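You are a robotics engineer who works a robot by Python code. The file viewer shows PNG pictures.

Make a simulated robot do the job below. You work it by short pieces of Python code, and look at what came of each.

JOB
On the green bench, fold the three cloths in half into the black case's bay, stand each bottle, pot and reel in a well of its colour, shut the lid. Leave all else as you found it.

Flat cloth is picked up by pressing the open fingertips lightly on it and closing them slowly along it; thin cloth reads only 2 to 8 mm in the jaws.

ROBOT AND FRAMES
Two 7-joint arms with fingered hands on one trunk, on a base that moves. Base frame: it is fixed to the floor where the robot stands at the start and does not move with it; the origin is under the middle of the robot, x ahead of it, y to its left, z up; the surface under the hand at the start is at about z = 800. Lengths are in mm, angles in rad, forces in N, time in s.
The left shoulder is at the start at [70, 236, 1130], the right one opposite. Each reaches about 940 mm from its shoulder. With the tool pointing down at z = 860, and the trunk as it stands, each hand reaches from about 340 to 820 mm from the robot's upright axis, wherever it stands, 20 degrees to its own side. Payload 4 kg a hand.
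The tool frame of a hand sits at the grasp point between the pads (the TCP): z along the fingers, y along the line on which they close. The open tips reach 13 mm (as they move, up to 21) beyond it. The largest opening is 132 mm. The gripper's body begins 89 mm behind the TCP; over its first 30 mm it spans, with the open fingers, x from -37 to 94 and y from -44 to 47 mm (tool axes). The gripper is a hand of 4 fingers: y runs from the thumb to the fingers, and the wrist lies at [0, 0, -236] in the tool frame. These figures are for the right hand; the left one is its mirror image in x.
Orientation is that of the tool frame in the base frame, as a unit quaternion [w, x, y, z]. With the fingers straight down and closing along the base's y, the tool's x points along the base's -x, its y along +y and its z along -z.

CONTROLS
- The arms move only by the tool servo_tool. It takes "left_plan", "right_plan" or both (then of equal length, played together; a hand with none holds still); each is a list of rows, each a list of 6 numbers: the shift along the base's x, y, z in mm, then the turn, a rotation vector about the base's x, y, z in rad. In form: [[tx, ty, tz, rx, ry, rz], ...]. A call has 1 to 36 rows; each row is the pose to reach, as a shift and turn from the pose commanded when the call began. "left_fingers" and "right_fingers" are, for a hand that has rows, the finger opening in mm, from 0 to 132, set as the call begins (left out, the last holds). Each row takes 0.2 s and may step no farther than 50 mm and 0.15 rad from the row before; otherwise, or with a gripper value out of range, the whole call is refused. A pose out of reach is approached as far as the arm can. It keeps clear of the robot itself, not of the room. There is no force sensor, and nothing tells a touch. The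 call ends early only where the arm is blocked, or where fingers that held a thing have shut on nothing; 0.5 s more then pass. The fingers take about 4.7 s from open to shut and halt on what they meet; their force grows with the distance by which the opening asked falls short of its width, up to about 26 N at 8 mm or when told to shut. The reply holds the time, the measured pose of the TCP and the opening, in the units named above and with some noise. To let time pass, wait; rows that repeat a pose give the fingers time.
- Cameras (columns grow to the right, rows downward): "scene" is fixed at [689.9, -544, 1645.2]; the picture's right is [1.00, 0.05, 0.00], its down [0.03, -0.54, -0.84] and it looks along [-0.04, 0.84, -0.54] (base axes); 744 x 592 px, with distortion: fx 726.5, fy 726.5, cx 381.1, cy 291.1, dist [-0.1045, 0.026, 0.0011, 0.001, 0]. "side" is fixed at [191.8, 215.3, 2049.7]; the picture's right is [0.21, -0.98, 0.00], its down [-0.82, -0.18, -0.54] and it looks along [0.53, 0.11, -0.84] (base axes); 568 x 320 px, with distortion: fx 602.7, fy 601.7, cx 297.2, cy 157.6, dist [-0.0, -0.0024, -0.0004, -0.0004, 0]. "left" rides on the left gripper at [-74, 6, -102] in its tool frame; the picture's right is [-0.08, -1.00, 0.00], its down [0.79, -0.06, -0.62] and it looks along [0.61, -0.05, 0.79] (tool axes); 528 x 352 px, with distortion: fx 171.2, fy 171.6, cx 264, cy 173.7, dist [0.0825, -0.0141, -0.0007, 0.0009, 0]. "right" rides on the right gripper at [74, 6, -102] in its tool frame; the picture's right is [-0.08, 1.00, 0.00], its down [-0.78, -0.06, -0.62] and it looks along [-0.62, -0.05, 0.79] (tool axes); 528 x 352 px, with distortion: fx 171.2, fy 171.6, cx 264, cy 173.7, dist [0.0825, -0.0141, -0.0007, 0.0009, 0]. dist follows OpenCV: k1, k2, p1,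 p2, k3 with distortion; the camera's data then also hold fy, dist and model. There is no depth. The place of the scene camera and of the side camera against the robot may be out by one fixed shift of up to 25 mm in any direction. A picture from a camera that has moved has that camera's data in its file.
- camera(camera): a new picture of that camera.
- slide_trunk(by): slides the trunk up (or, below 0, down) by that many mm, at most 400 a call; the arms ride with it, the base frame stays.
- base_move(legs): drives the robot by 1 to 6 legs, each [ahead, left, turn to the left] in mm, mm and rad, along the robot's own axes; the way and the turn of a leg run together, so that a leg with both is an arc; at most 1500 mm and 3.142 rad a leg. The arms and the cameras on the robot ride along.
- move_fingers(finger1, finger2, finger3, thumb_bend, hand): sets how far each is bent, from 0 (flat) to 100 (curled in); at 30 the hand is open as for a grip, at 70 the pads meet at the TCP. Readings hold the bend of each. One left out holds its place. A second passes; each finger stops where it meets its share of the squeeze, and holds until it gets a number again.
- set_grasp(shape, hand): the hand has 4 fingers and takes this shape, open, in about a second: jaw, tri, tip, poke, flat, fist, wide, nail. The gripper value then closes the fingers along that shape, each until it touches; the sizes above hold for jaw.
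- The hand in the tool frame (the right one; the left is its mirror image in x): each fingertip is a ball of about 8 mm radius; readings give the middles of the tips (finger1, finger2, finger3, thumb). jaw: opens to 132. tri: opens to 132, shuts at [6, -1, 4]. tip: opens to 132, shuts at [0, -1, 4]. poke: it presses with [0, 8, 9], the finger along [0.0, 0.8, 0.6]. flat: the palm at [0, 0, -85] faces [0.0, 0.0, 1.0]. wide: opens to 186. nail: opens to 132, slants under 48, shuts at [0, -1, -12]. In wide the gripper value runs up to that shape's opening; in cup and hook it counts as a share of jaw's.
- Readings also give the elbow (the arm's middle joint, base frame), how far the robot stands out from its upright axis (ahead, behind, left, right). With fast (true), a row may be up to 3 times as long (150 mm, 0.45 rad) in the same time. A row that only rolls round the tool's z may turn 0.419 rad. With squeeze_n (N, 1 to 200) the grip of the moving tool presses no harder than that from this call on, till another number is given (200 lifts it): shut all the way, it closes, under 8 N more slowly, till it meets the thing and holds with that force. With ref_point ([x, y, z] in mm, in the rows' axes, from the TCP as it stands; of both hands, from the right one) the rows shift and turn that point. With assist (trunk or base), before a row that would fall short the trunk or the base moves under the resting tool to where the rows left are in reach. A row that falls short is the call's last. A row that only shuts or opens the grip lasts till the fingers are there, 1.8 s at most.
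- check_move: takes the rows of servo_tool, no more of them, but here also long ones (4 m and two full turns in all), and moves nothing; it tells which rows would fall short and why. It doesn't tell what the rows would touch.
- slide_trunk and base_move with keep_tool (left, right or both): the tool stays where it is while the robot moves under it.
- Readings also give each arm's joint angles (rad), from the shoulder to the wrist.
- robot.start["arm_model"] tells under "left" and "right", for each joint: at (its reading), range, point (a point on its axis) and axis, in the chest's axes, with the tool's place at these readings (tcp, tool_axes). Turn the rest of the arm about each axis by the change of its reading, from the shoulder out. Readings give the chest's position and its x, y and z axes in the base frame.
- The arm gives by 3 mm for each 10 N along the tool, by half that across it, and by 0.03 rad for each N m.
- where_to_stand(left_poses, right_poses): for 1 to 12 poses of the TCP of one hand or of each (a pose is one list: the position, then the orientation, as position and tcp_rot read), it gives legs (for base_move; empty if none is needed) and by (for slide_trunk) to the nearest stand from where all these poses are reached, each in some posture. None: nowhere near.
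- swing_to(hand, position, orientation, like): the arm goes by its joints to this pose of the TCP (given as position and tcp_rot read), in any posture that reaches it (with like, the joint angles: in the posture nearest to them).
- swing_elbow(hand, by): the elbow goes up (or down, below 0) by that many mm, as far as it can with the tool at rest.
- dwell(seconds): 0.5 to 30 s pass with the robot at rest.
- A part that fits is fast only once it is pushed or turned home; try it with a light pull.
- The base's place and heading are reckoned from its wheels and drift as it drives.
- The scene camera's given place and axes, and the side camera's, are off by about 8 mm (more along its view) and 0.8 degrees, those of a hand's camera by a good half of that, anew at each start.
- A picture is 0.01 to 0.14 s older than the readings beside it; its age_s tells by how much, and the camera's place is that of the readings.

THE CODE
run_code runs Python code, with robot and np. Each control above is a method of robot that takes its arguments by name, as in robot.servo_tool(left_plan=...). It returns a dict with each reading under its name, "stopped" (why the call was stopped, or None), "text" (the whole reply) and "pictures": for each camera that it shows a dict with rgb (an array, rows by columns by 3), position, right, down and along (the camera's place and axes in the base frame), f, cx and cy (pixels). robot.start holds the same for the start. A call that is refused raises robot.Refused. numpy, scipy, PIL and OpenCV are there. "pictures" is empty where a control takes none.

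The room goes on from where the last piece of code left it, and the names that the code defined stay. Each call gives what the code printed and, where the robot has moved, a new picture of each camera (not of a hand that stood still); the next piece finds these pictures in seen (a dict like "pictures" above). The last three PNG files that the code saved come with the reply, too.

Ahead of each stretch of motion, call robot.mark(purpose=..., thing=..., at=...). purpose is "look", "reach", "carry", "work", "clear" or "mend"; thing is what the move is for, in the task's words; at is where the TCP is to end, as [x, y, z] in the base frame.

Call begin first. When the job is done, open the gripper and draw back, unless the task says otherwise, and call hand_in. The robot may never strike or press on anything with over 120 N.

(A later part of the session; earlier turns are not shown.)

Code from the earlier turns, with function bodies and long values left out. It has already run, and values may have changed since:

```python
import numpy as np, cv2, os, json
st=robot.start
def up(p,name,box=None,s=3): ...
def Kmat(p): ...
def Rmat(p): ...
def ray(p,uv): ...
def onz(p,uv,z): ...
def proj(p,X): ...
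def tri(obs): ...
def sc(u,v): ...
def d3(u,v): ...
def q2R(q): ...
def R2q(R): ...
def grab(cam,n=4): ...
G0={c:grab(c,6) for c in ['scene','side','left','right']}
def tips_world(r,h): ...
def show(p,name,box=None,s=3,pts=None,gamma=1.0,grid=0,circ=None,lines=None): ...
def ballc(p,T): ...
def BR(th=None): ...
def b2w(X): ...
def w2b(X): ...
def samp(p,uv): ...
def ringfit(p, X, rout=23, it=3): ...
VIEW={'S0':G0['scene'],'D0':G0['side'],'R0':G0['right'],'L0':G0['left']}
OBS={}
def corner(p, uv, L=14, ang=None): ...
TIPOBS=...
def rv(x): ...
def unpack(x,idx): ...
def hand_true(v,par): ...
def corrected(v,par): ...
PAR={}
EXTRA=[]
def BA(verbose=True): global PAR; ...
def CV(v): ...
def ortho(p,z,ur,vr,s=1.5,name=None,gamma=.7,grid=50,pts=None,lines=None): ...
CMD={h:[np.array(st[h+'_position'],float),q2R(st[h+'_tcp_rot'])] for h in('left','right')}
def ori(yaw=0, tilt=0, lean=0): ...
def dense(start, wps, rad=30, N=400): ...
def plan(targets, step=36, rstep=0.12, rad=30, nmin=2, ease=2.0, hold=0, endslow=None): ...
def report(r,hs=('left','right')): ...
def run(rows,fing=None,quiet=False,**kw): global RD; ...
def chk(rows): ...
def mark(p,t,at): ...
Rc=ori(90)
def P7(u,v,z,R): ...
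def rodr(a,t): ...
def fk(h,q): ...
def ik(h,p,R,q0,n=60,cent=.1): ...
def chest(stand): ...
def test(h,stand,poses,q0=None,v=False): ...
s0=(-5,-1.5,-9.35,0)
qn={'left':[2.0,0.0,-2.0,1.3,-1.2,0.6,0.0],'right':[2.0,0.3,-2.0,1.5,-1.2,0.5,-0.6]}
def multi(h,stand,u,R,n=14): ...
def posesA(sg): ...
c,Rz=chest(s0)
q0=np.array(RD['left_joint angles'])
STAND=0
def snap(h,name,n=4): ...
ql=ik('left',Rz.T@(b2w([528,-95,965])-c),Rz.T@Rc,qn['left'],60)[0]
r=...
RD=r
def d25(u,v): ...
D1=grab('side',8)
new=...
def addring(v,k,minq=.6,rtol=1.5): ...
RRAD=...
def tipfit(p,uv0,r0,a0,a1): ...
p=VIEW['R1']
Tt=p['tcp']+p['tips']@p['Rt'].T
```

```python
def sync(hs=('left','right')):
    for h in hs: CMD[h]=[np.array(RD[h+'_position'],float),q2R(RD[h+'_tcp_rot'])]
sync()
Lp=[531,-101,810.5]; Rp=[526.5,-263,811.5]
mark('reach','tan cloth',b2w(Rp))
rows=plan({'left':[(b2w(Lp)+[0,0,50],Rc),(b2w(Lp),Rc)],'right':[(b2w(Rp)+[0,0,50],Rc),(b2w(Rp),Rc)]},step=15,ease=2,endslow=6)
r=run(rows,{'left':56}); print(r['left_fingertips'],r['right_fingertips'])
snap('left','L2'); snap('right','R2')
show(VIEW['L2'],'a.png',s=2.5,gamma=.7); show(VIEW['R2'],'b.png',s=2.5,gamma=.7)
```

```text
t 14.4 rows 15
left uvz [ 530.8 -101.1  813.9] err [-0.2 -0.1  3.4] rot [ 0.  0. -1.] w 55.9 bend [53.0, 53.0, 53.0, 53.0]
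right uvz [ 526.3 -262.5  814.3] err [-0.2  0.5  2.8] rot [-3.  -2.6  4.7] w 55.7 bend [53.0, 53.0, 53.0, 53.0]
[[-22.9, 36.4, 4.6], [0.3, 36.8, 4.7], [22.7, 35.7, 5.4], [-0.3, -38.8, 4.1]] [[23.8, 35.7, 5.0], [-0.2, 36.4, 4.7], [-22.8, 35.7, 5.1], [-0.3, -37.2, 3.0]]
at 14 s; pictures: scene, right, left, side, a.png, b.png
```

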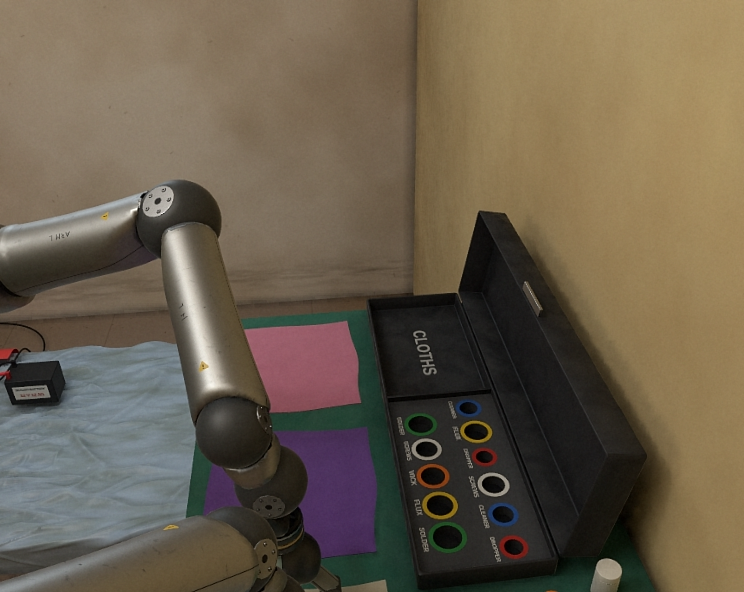

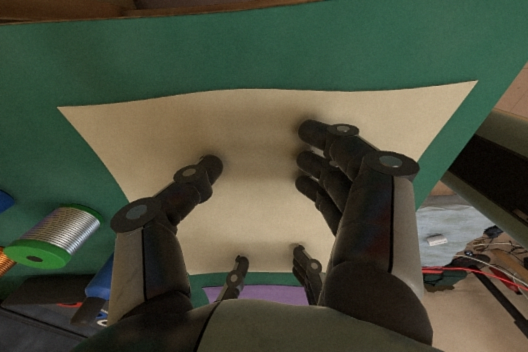

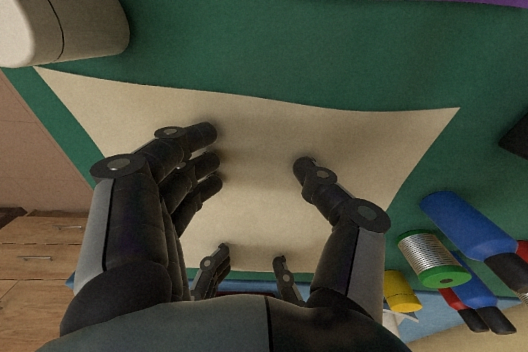

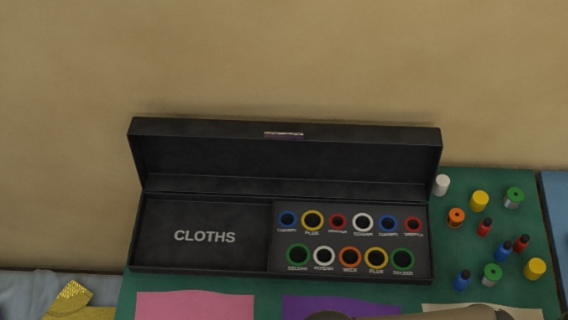

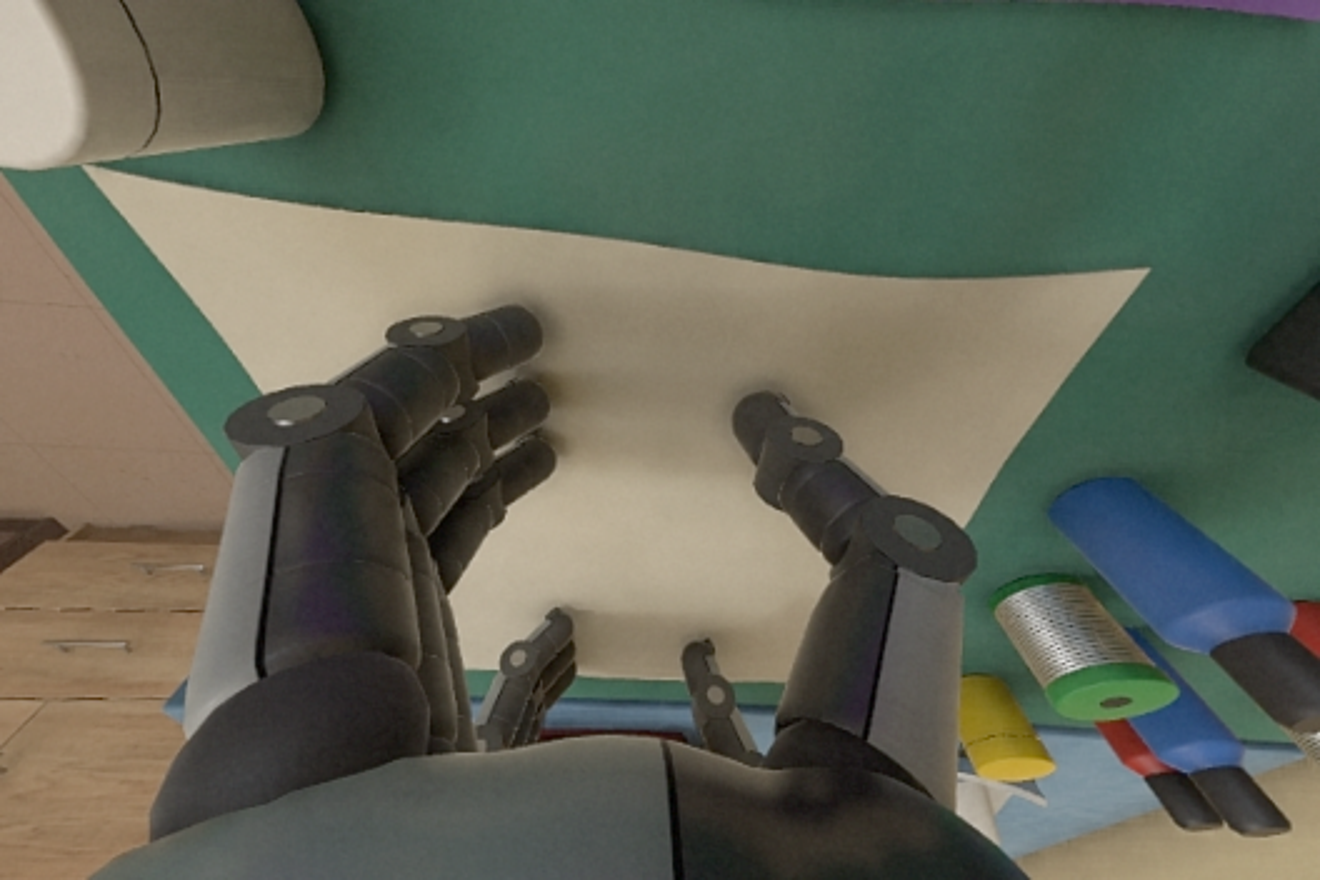

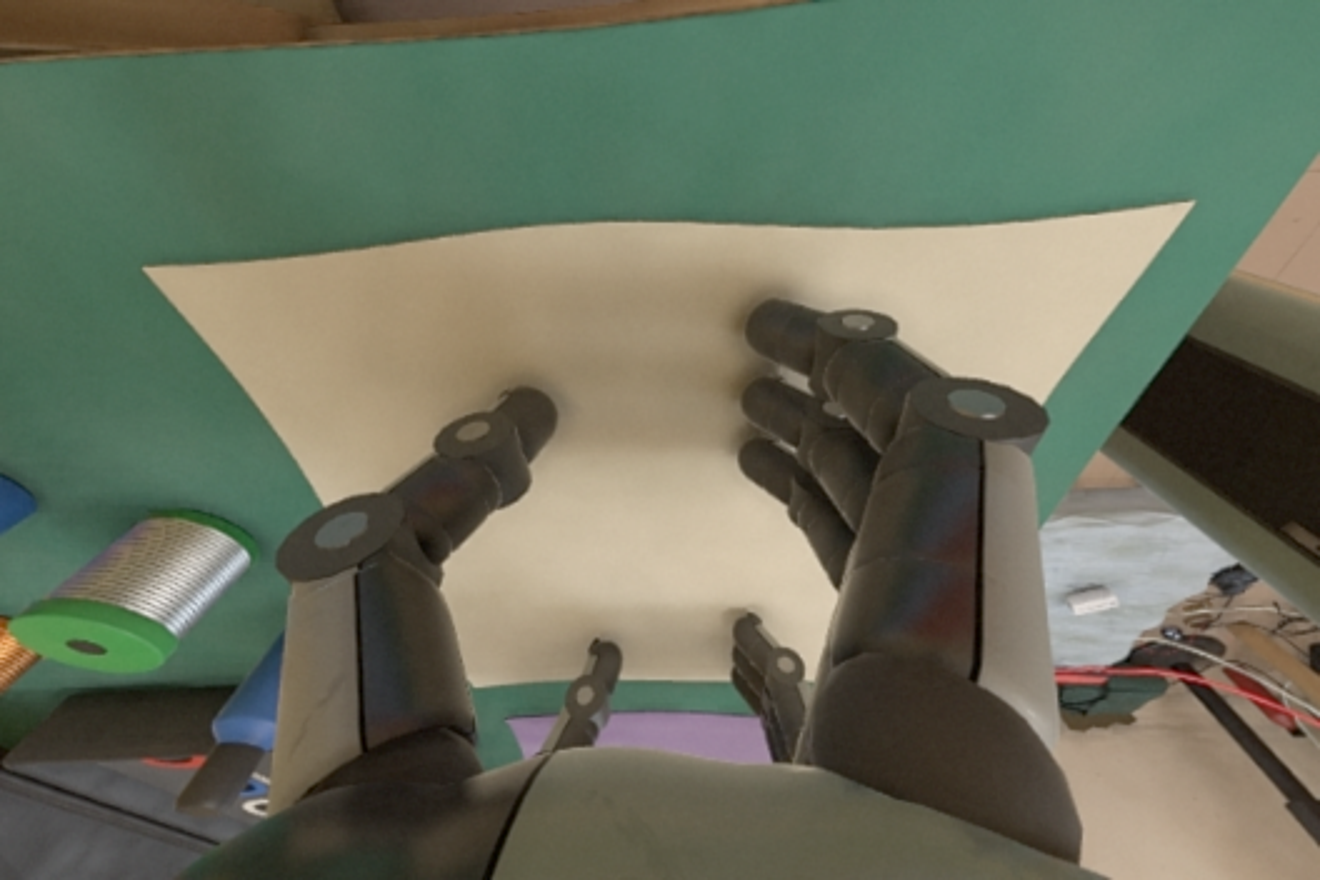

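```python
for v,d in {'L2':{'tan_far_L':(1150,268)},'R2':{'tan_far_R':(143,267),'tan_near_R':(1196,201)}}.items():
    for k,uv in d.items():
        uv=d25(*uv); cc=corner(VIEW[v],uv,14); print(v,k,uv,cc); OBS[k][v]=cc if np.linalg.norm(cc-uv)<2 else uv
OBS['tan_near_L']['L2']=d25(81,165)
p=VIEW['L2']; Tt=p['tcp']+p['tips']@p['Rt'].T
for i,(uv,r_,a0,a1) in [(2,((515,335),12,-80,80)),(1,((526,402),10,-60,80)),(0,((534,456),9.5,-40,80)),(3,((760,418),11,140,290))]:
    cc,ang,n=tipfit(p,d25(*uv),r_,a0,a1); dd=np.linalg.norm(Tt[i]-p['position']); print(i,cc,proj(p,Tt[i]),proj(CV('L2'),Tt[i]),'radius',dd*np.sin(ang))
    TIPOBS.append(('L2','L2',p['tips'][i],cc,1.5))
EXTRA[:]=[lambda par:(hand_true('L2',par)[1][2]-13.2-.7-par['z_cloth'][0])/1.,lambda par:(hand_true('R2',par)[1][2]-13.2-.7-par['z_cloth'][0])/1.]
BA()
for v in('L2','R2'):
    Rc_,t=hand_true(v,PAR); print(v,w2b(t),w2b(t+VIEW[v]['tips']@(Rc_@VIEW[v]['Rt']).T).round(1).tolist())
for k in OBS:
    if k[:3] in('tan',): print(k,w2b(PAR['X_'+k]))
```

```text
L2 tan_far_L [459.7 106.9] [460.1 106.8]
R2 tan_far_R [ 56.9 106.5] [ 56.1 106.6]
R2 tan_near_R [478.1  80.1] [478.3  79.8]
2 [204.8 133.3] [217.4 183. ] [215.8 182.9] radius 8.77859200736035
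1 [209.1 161.7] [212.9 160.8] [211.1 161.2] radius 7.151643057981717
0 [212.1 184.1] [209.6 131.2] [207.5 132.4] radius 6.43048602076227
3 [304.4 168.2] [313.9 167.2] [310.1 166.9] radius 9.21920147265805
S0 rms 0.23 []
D0 rms 0.30 []
R0 rms 0.27 []
L1 rms 0.13 []
D1 rms 0.05 []
R1 rms 0.25 []
L2 rms 0.05 []
R2 rms 0.04 []
L0 rms 0.14 []
tip L2 L2 [22.7 35.7  5.4] [ 8.8 50.8]
tip L2 L2 [-22.9  36.4   4.6] [ -6.9 -49.2]
shift [ -5.    1.6 -22.3] +- [5.2 5.1 5.5]
cam_scene [ 0.7  2.3 -5.1  6.9 12.6 -4.8] +- [4.6 4.6 4.9 2.1 3.1 2.9]
cam_side [-2.  -1.9  0.6  0.1  5.3 -2.4] +- [4.7 4.7 4.8 3.4 3.6 2.9]
cam_left [-4.6 -3.7 -3.3  4.9  1.7  1. ] +- [1.1 1.  0.9 3.6 3.7 3.5]
arm_left [-1.4 -2.7  0.2 -6.8  0.5 -1.2] +- [1.7 2.  1.6 3.5 2.7 2.8]
cam_right [ 1.   4.  -2.3  1.1 -0.  -2. ] +- [0.7 0.7 0.8 2.9 2.7 3.3]
arm_right [ 1.5  2.6  0.3  1.2 -1.6  0.1] +- [1.7 2.  1.6 2.4 2.5 2.7]
pose_R0 [-0.8  0.8  0.7  0.9  0.1  1.6] +- [1.  1.1 0.9 2.7 2.7 2.2]
pose_L0 [ 0.3 -0.6  0.8 -3.2 -1.  -1. ] +- [1.1 1.2 1.1 3.3 2.9 2.6]
pose_L1 [-0.3  0.1 -0.3 -1.4  1.  -0.4] +- [0.9 0.9 0.9 2.9 2.8 2.2]
pose_R1 [ 0.5  0.2 -0.   0.1 -1.1 -1.3] +- [0.9 0.8 0.9 2.6 2.7 2.1]
pose_L2 [-0.6 -0.3 -0.4 -0.4  0.5  0.2] +- [0.9 0.9 0.9 3.  2.9 2.4]
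pose_R2 [ 0.8 -0.2 -0.6  0.2 -0.5 -0.1] +- [0.9 0.8 0.9 3.  2.9 2.4]
z_foam [822.3] +- [1.8]
z_cloth [800.2] +- [1.7]
z_rim [833.3] +- [2.5]
L2 [ 527.1 -104.3  813.8] [[490.7, -81.3, 809.2], [490.2, -104.5, 809.2], [491.3, -126.9, 808.6], [565.8, -104.2, 809.5]]
R2 [ 529.  -261.7  814.1] [[493.5, -285.7, 809.1], [492.6, -261.7, 809.3], [493.2, -239.1, 808.9], [566.2, -261.2, 811.1]]
tan_far_L [653.3 -56.2 800. ]
tan_far_R [ 653.3 -306.2  800.3]
tan_near_L [400.7 -53.4 799.9]
tan_near_R [ 400.2 -303.9  800.2]
at 14 s; pictures: none, as the robot has not moved
```

```python
p=VIEW['L2']
for j,t in enumerate(TIPOBS):
    if t[0]=='L2' and abs(t[2][0])>20: TIPOBS[j]=(t[0],t[1],p['tips'][0] if t[2][0]>0 else p['tips'][2],t[3],t[4])
mark('work','tan cloth',CMD['right'][0]+[0,0,1])
n=13
rows={h:np.tile([0,0,dz,0,0,0],(n,1)).astype(float) for h,dz in(('left',1.2),('right',.7))}
r=run(rows,{'left':0,'right':0}); print(r['left_fingertips'],r['right_fingertips'])
a=grab('left',2); b=grab('right',2); show(a,'a.png',s=2.5,gamma=.7); show(b,'b.png',s=2.5,gamma=.7);
```

```text
t 17.5 rows 13
left uvz [ 531.7 -101.4  814.2] err [ 0.7 -0.4  2.5] rot [-0.2 -2.8 -1. ] w 16.8 bend [54.0, 61.0, 57.0, 70.0]
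right uvz [ 525.6 -262.8  813.4] err [-0.9  0.2  1.2] rot [-2.8  0.2  6.2] w 13.7 bend [69.0, 66.0, 67.0, 73.0]
[[-23.3, 34.2, 4.4], [-0.2, 22.5, 4.8], [23.3, 28.3, 4.7], [-0.1, -4.6, 4.5]] [[22.5, 11.8, 1.4], [0.2, 16.1, 4.0], [-23.2, 15.7, 1.6], [0.4, -1.9, -1.0]]
at 18 s; pictures: scene, right, left, side, a.png, b.png
```

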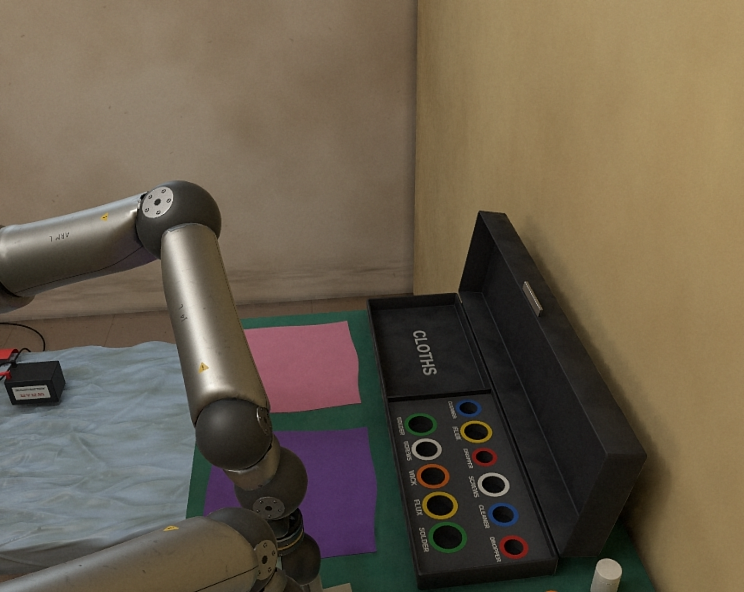

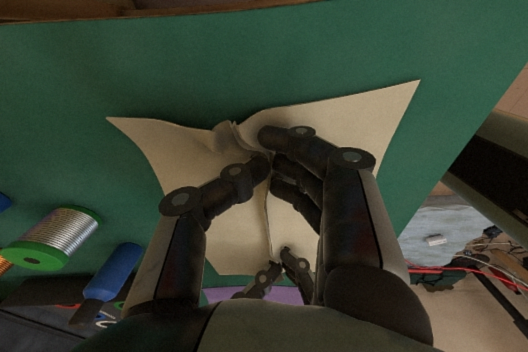

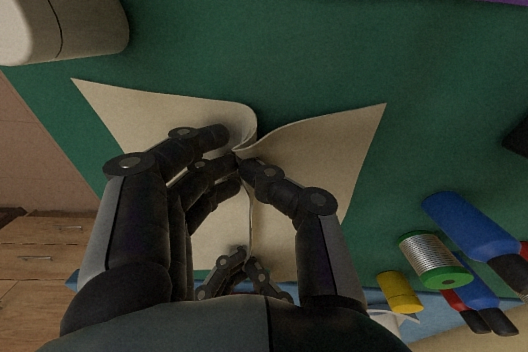

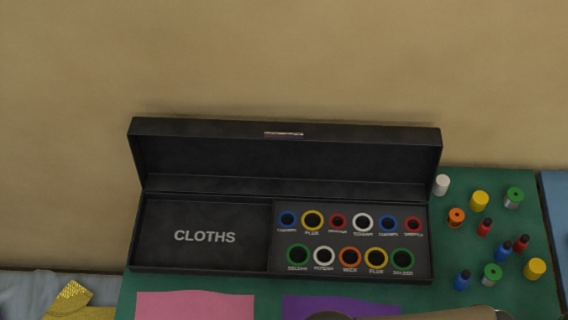

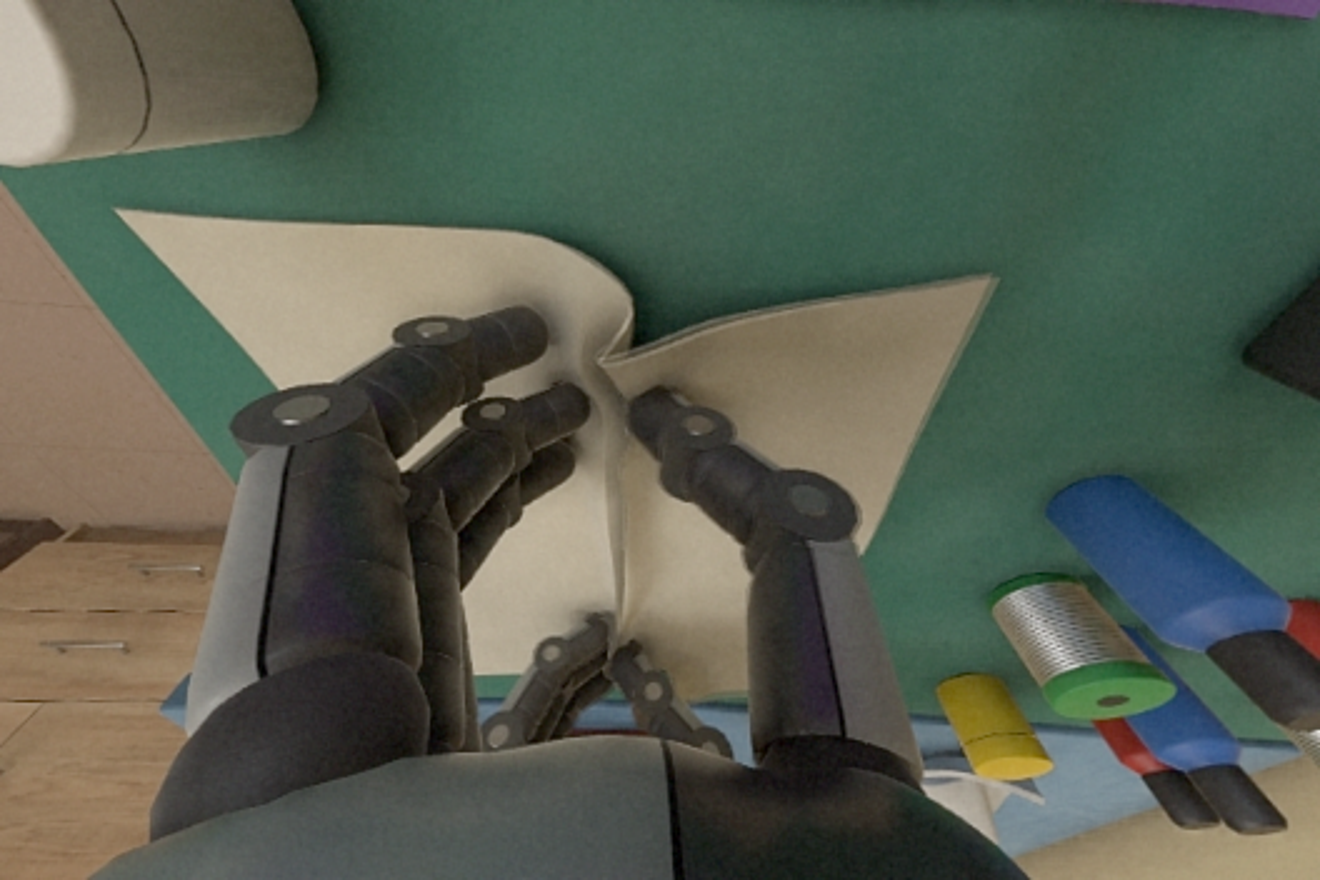

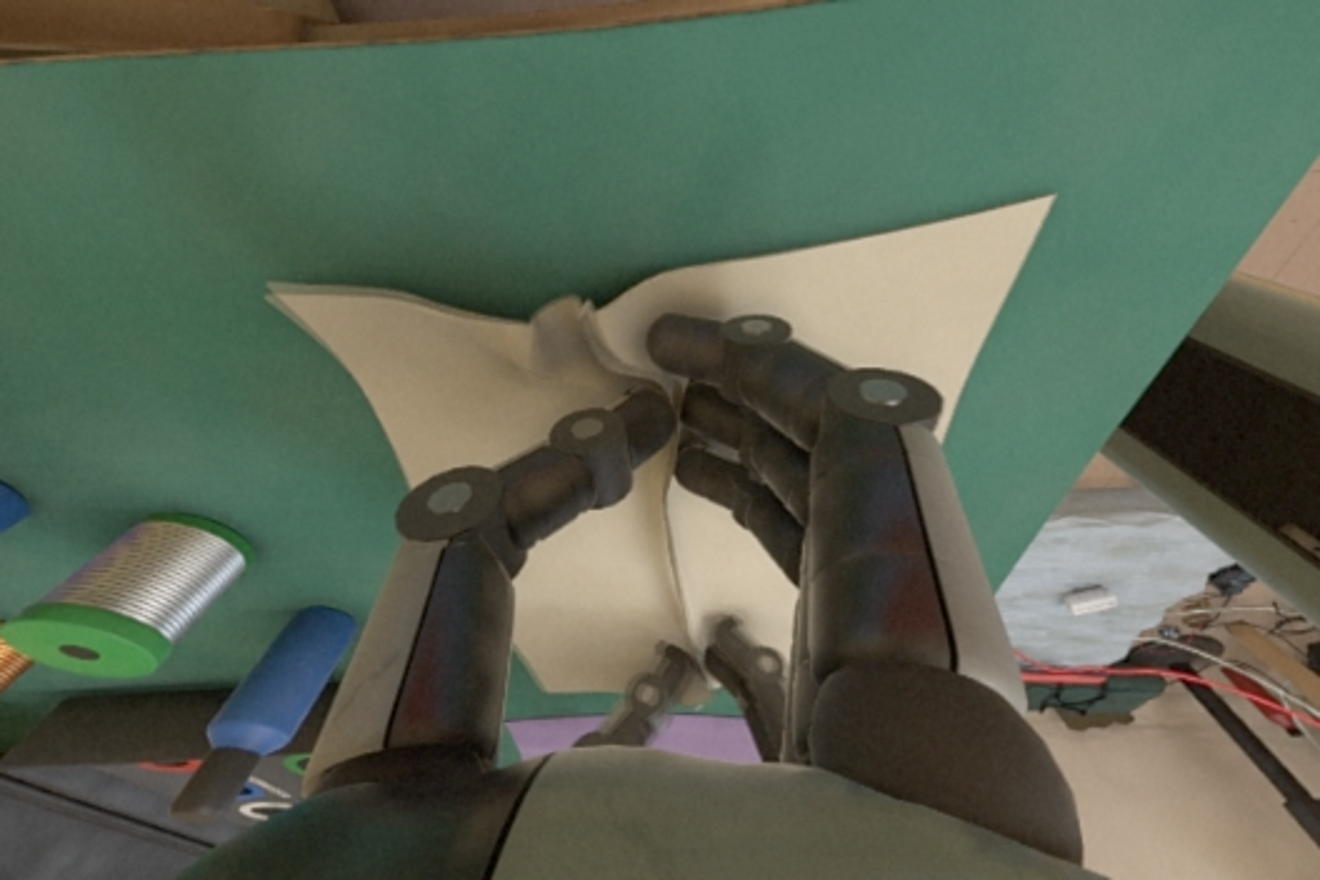

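```python
n=4
rows={h:np.tile([0,0,dz,0,0,0],(n,1)).astype(float) for h,dz in(('left',2.),('right',1.))}
r=run(rows); print(r['left_fingertips'],r['right_fingertips'])
a=grab('left',2); b=grab('right',2); show(a,'a.png',(100,60,440,320),4,gamma=.7); show(b,'b.png',(100,60,440,320),4,gamma=.7);
```

```text
t 19.9 rows 4
left uvz [ 530.9 -101.8  815.9] err [-0.1 -0.8  2.2] rot [-1.5 -1.3 -3.8] w 4.6 bend [68.0, 60.0, 66.0, 82.0]
right uvz [ 526.3 -262.1  814.6] err [-0.2  0.9  1.4] rot [-2.8  0.2  6.2] w 7.2 bend [72.0, 65.0, 68.0, 75.0]
[[-22.5, 13.7, 1.3], [0.0, 24.8, 6.6], [23.6, 14.5, 2.9], [0.0, 10.2, -2.6]] [[23.3, 6.2, 0.7], [-0.2, 17.2, 5.8], [-23.4, 13.3, 2.0], [0.0, 0.0, -0.4]]
at 20 s; pictures: scene, right, left, side, a.png, b.png
```

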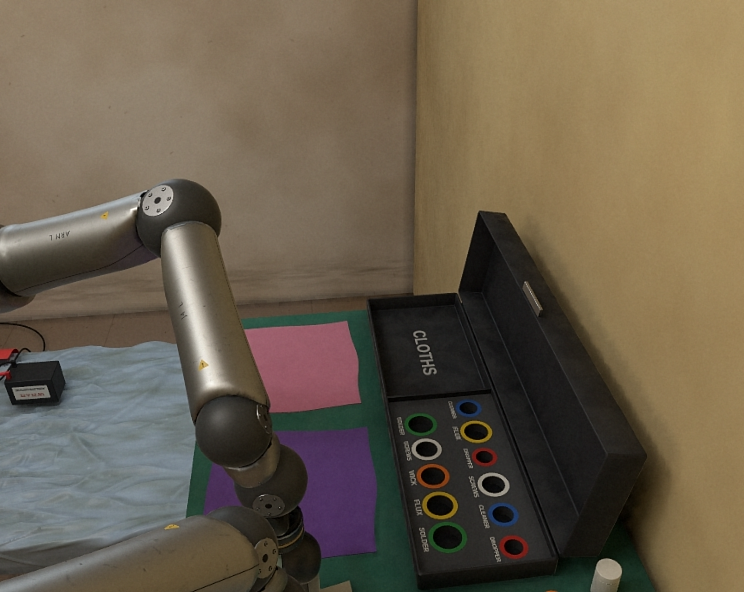

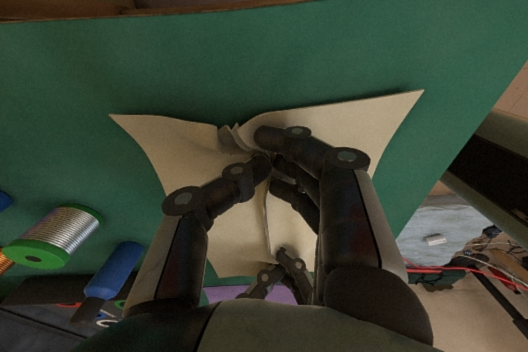

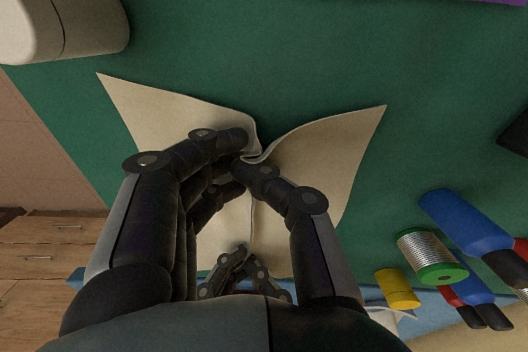

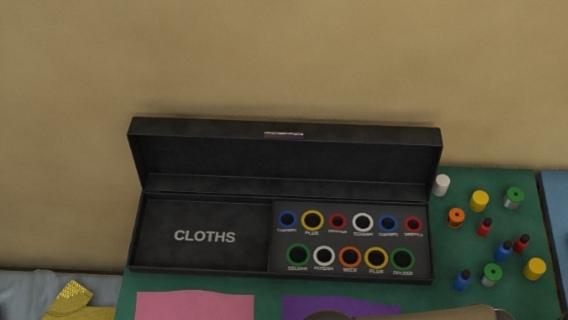

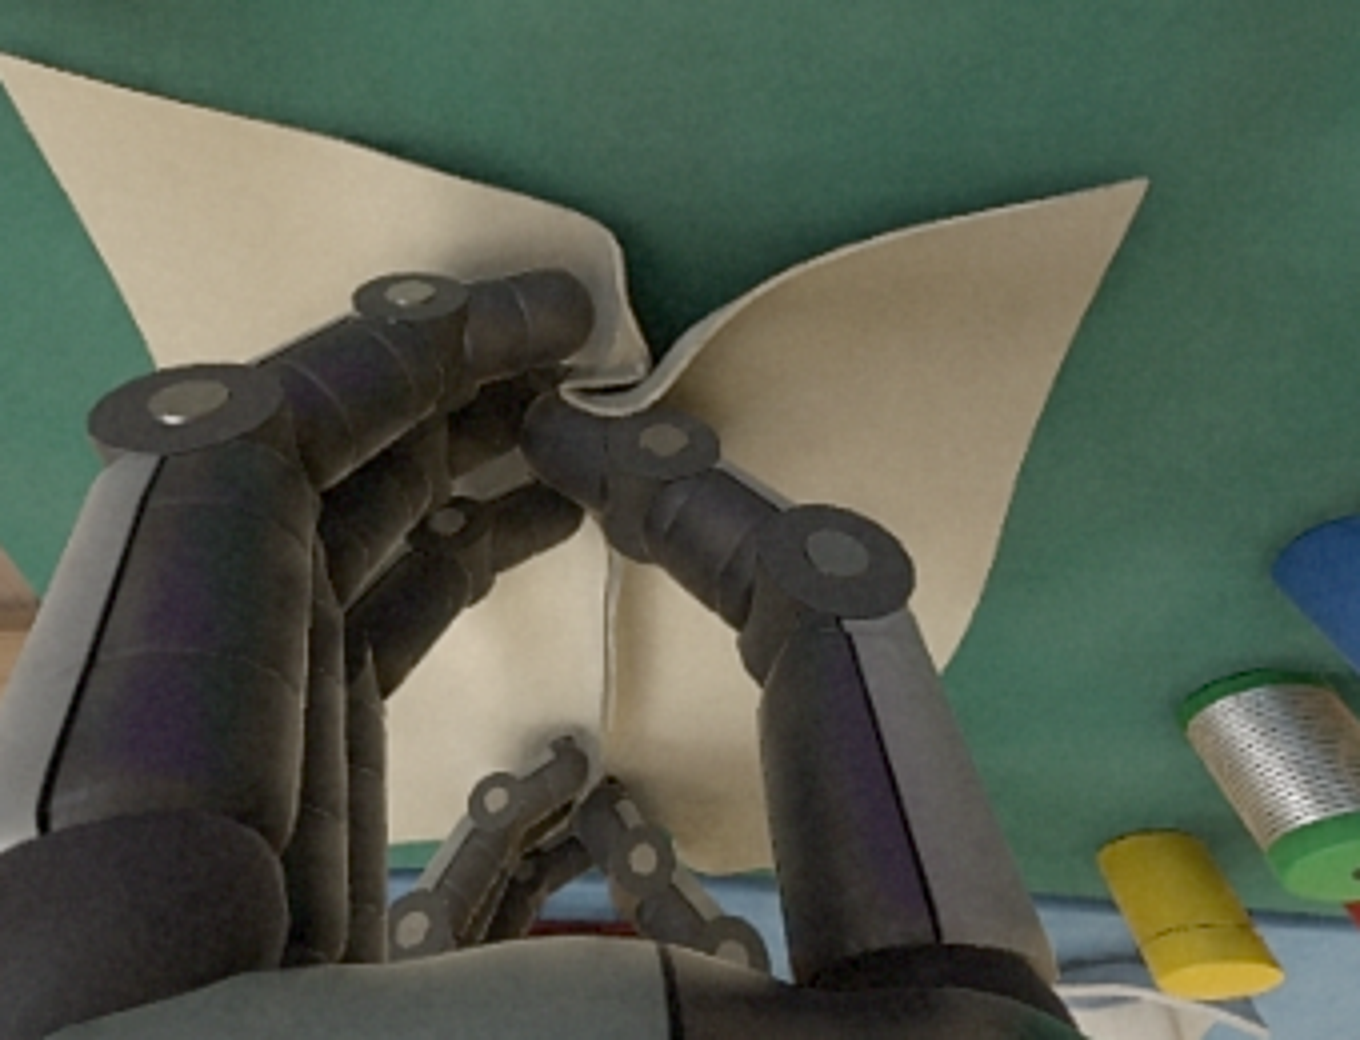

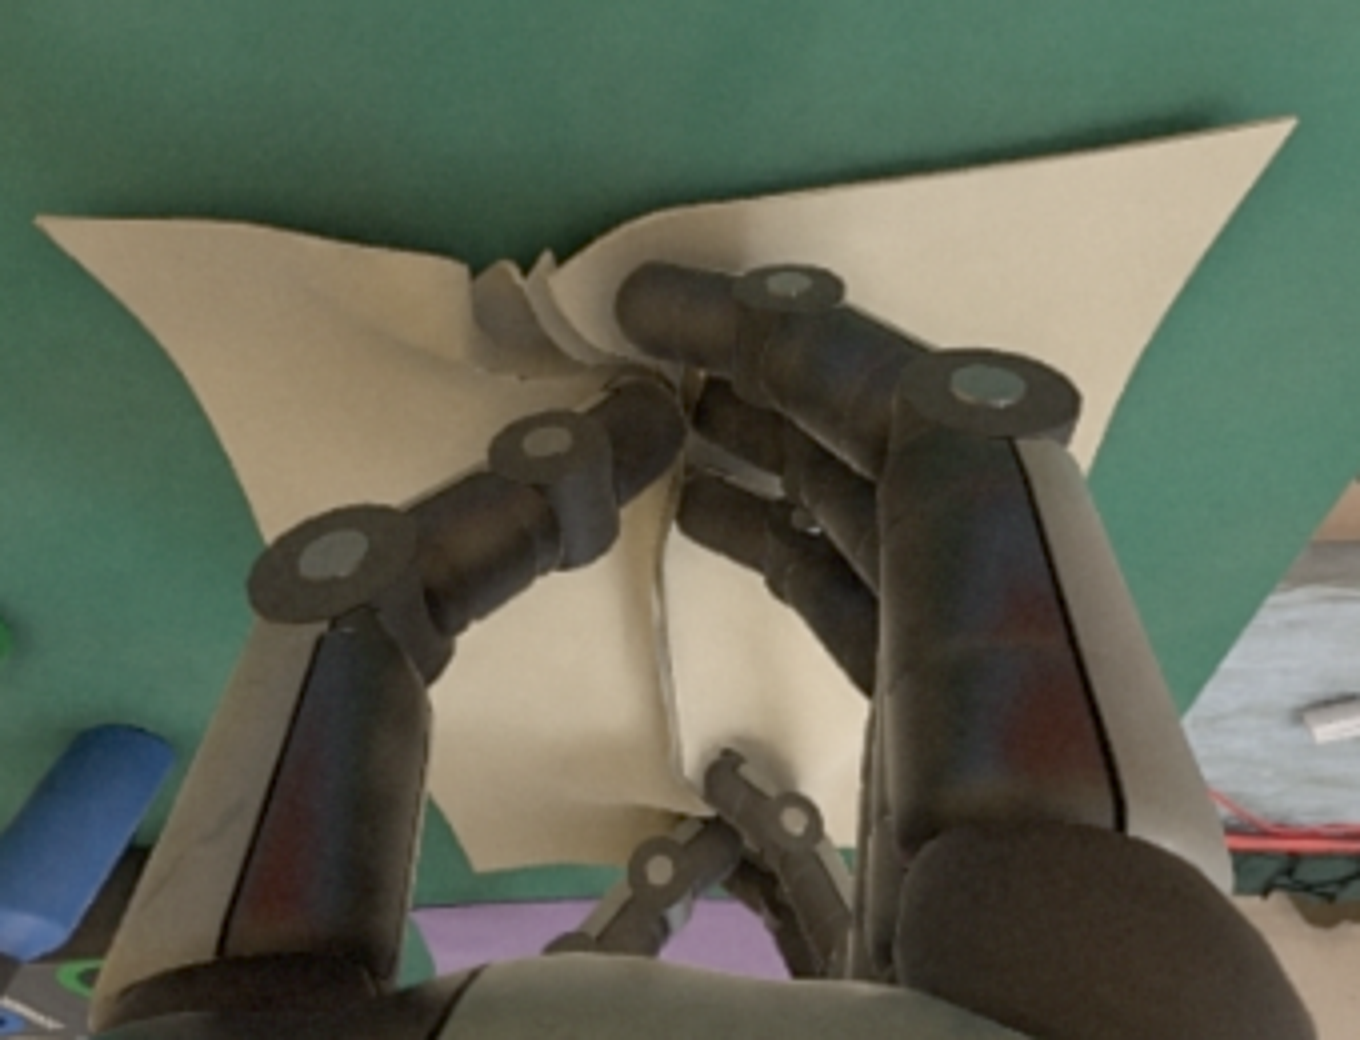

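```python
mark('work','tan cloth',CMD['right'][0]+[0,0,60])
r=run(plan({h:[(CMD[h][0]+[0,0,60],CMD[h][1])] for h in('left','right')},step=10,ease=3,endslow=1)); print(r['left_fingertips'],r['right_fingertips'])
def two(box=(60,20,470,330),s=3.2):
    a=grab('left',2); b=grab('right',2); show(a,'a.png',box,s,gamma=.7); show(b,'b.png',box,s,gamma=.7); return a,b
a,b=two()
```

```text
t 22.2 rows 9
left uvz [ 531.3 -101.1  874.1] err [ 0.3 -0.1  0.4] rot [-0.2 -2.8 -1. ] w 4.3 bend [68.0, 60.0, 67.0, 94.0]
right uvz [ 526.8 -262.3  873.4] err [0.3 0.7 0.2] rot [-3.  -2.6  4.7] w 6.7 bend [72.0, 65.0, 69.0, 74.0]
[[-22.5, 13.7, 1.3], [-0.2, 23.2, 6.7], [23.6, 14.5, 2.9], [0.0, 10.2, -2.6]] [[22.8, 5.1, 0.5], [-0.2, 17.2, 5.8], [-22.9, 11.6, 1.1], [0.0, 0.0, -0.4]]
at 22 s; pictures: scene, right, left, side, a.png, b.png
```

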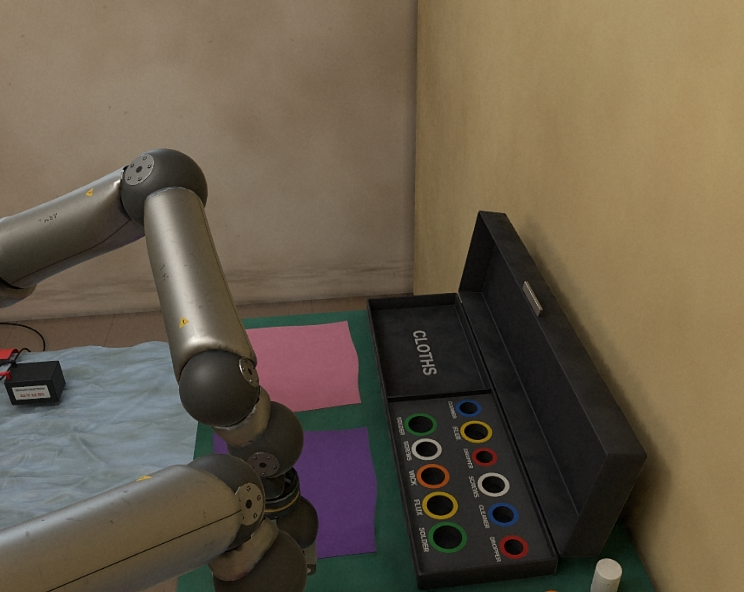

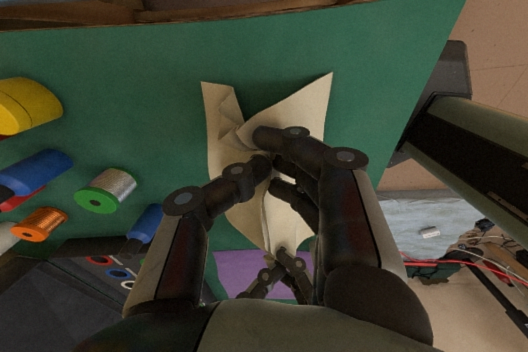

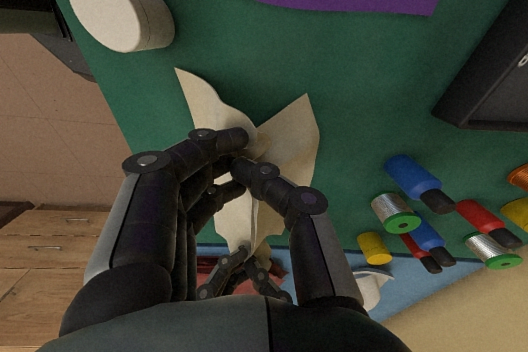

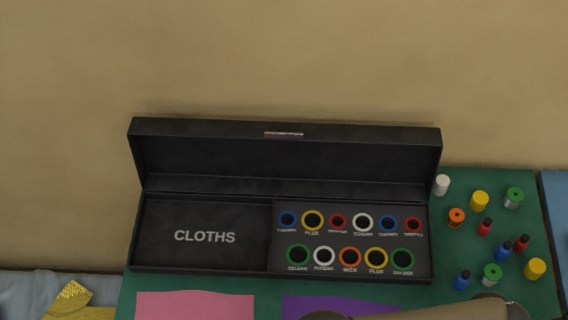

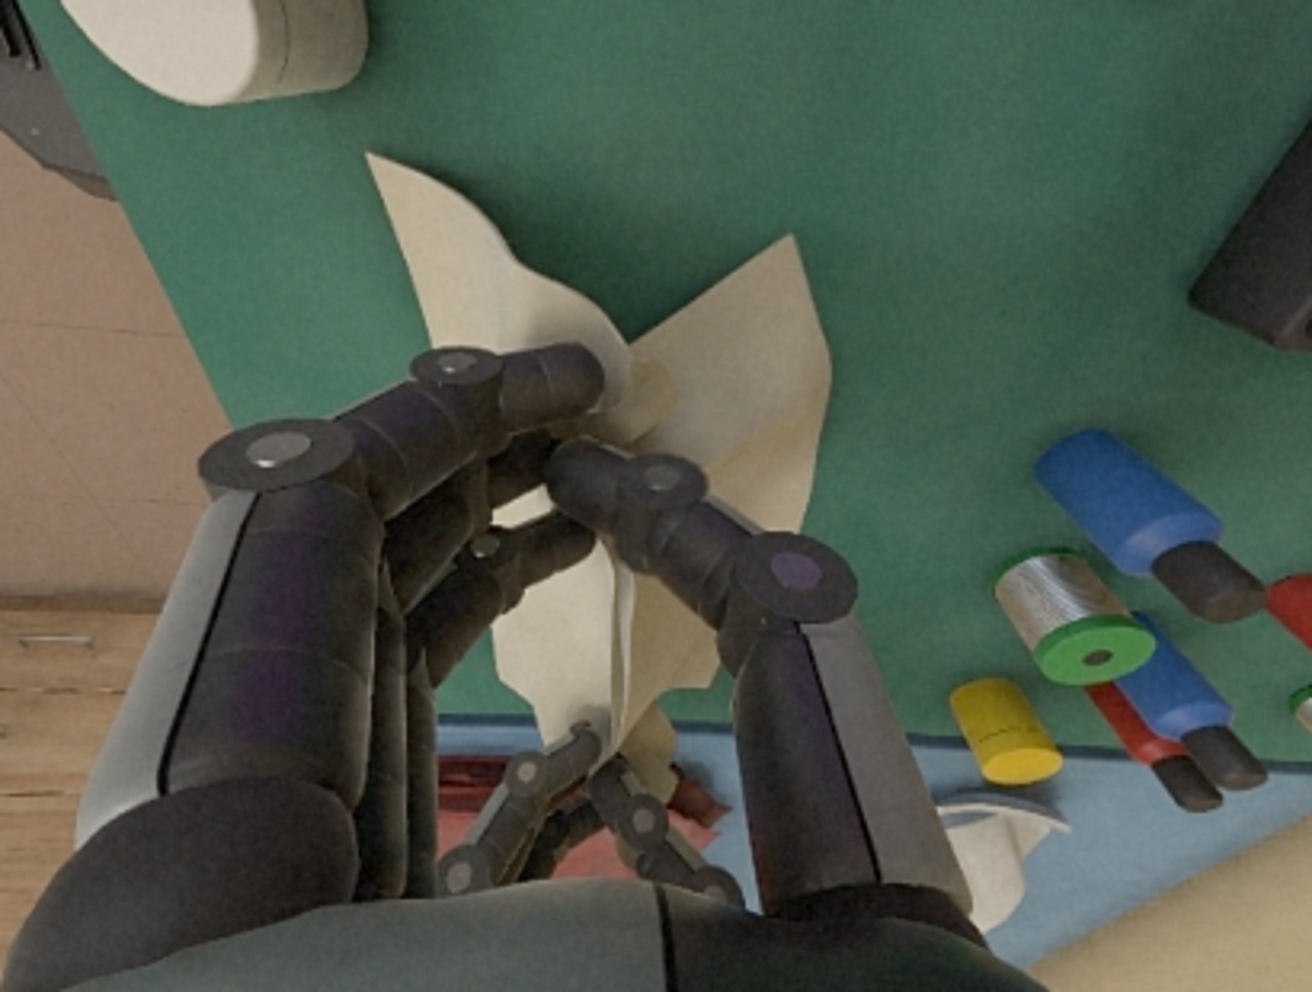

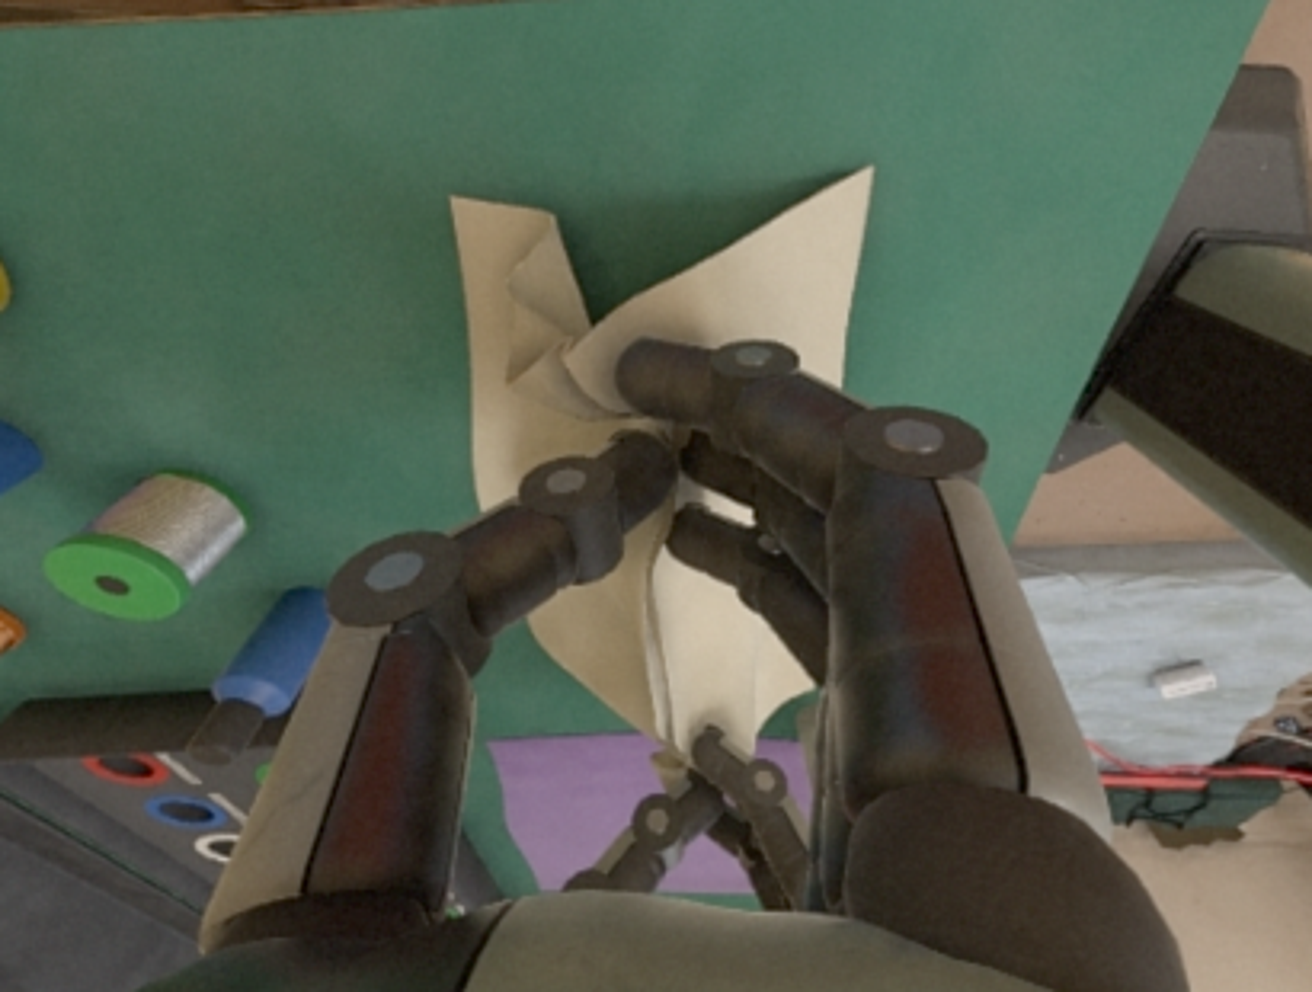

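```python
mark('carry','tan cloth',CMD['right'][0]+[0,0,140])
r=robot.slide_trunk(by=140); RD=r; 
for h in CMD: CMD[h][0]=CMD[h][0]+[0,0,140]
print(r['text']); report(r)
a,b=two()
```

```text
time: 24.7
left_position: [540.5, -14.3, 1012.6]
left_tcp_rot: [0.0, 0.762, -0.648, 0.001]
left_gripper_width: 4.3
left_shape: jaw
left_bend: [68.0, 60.0, 67.0, 95.0]
left_fingertips: [[-22.5, 13.7, 1.3], [-0.2, 23.2, 6.7], [23.6, 14.5, 2.9], [0.2, 9.9, -2.2]]
left_joint angles: [2.037, 0.049, -2.066, 1.524, -1.121, 0.48, 0.058]
left_elbow: [388.0, 225.0, 1414.0]
right_position: [562.9, -174.1, 1012.2]
right_tcp_rot: [0.0, 0.764, -0.646, 0.002]
right_gripper_width: 6.5
right_shape: jaw
right_bend: [72.0, 65.0, 69.0, 74.0]
right_fingertips: [[22.8, 5.1, 0.5], [-0.2, 17.2, 5.8], [-22.9, 11.6, 1.1], [0.0, 0.0, -0.4]]
right_joint angles: [2.084, 0.463, -2.178, 1.684, -1.162, 0.405, -0.572]
right_elbow: [359.9, -367.0, 1412.9]
trunk travel left (down, up): [-749.0, 191.0]
robot x, y, heading: [-4.7, -2.3, -0.001]
stands out: [620.0, 290.0, 310.0, 450.0]
chest position: [5.8, -1.0, 1270.3]
chest axes: [[1.0, 0.0, -0.0045], [0.0, 1.0, 0.0008], [0.0045, -0.0008, 1.0]]
left uvz [ 531.1 -101.5 1012.6] err [ 0.1 -0.5 -1.1] rot [-1.5 -1.3 -1. ] w 4.3 bend [68.0, 60.0, 67.0, 95.0]
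right uvz [ 527.4 -262.8 1012.2] err [ 0.9  0.2 -1. ] rot [-3.  -2.6  4.7] w 6.5 bend [72.0, 65.0, 69.0, 74.0]
at 25 s; pictures: scene, right, left, side, a.png, b.png
```

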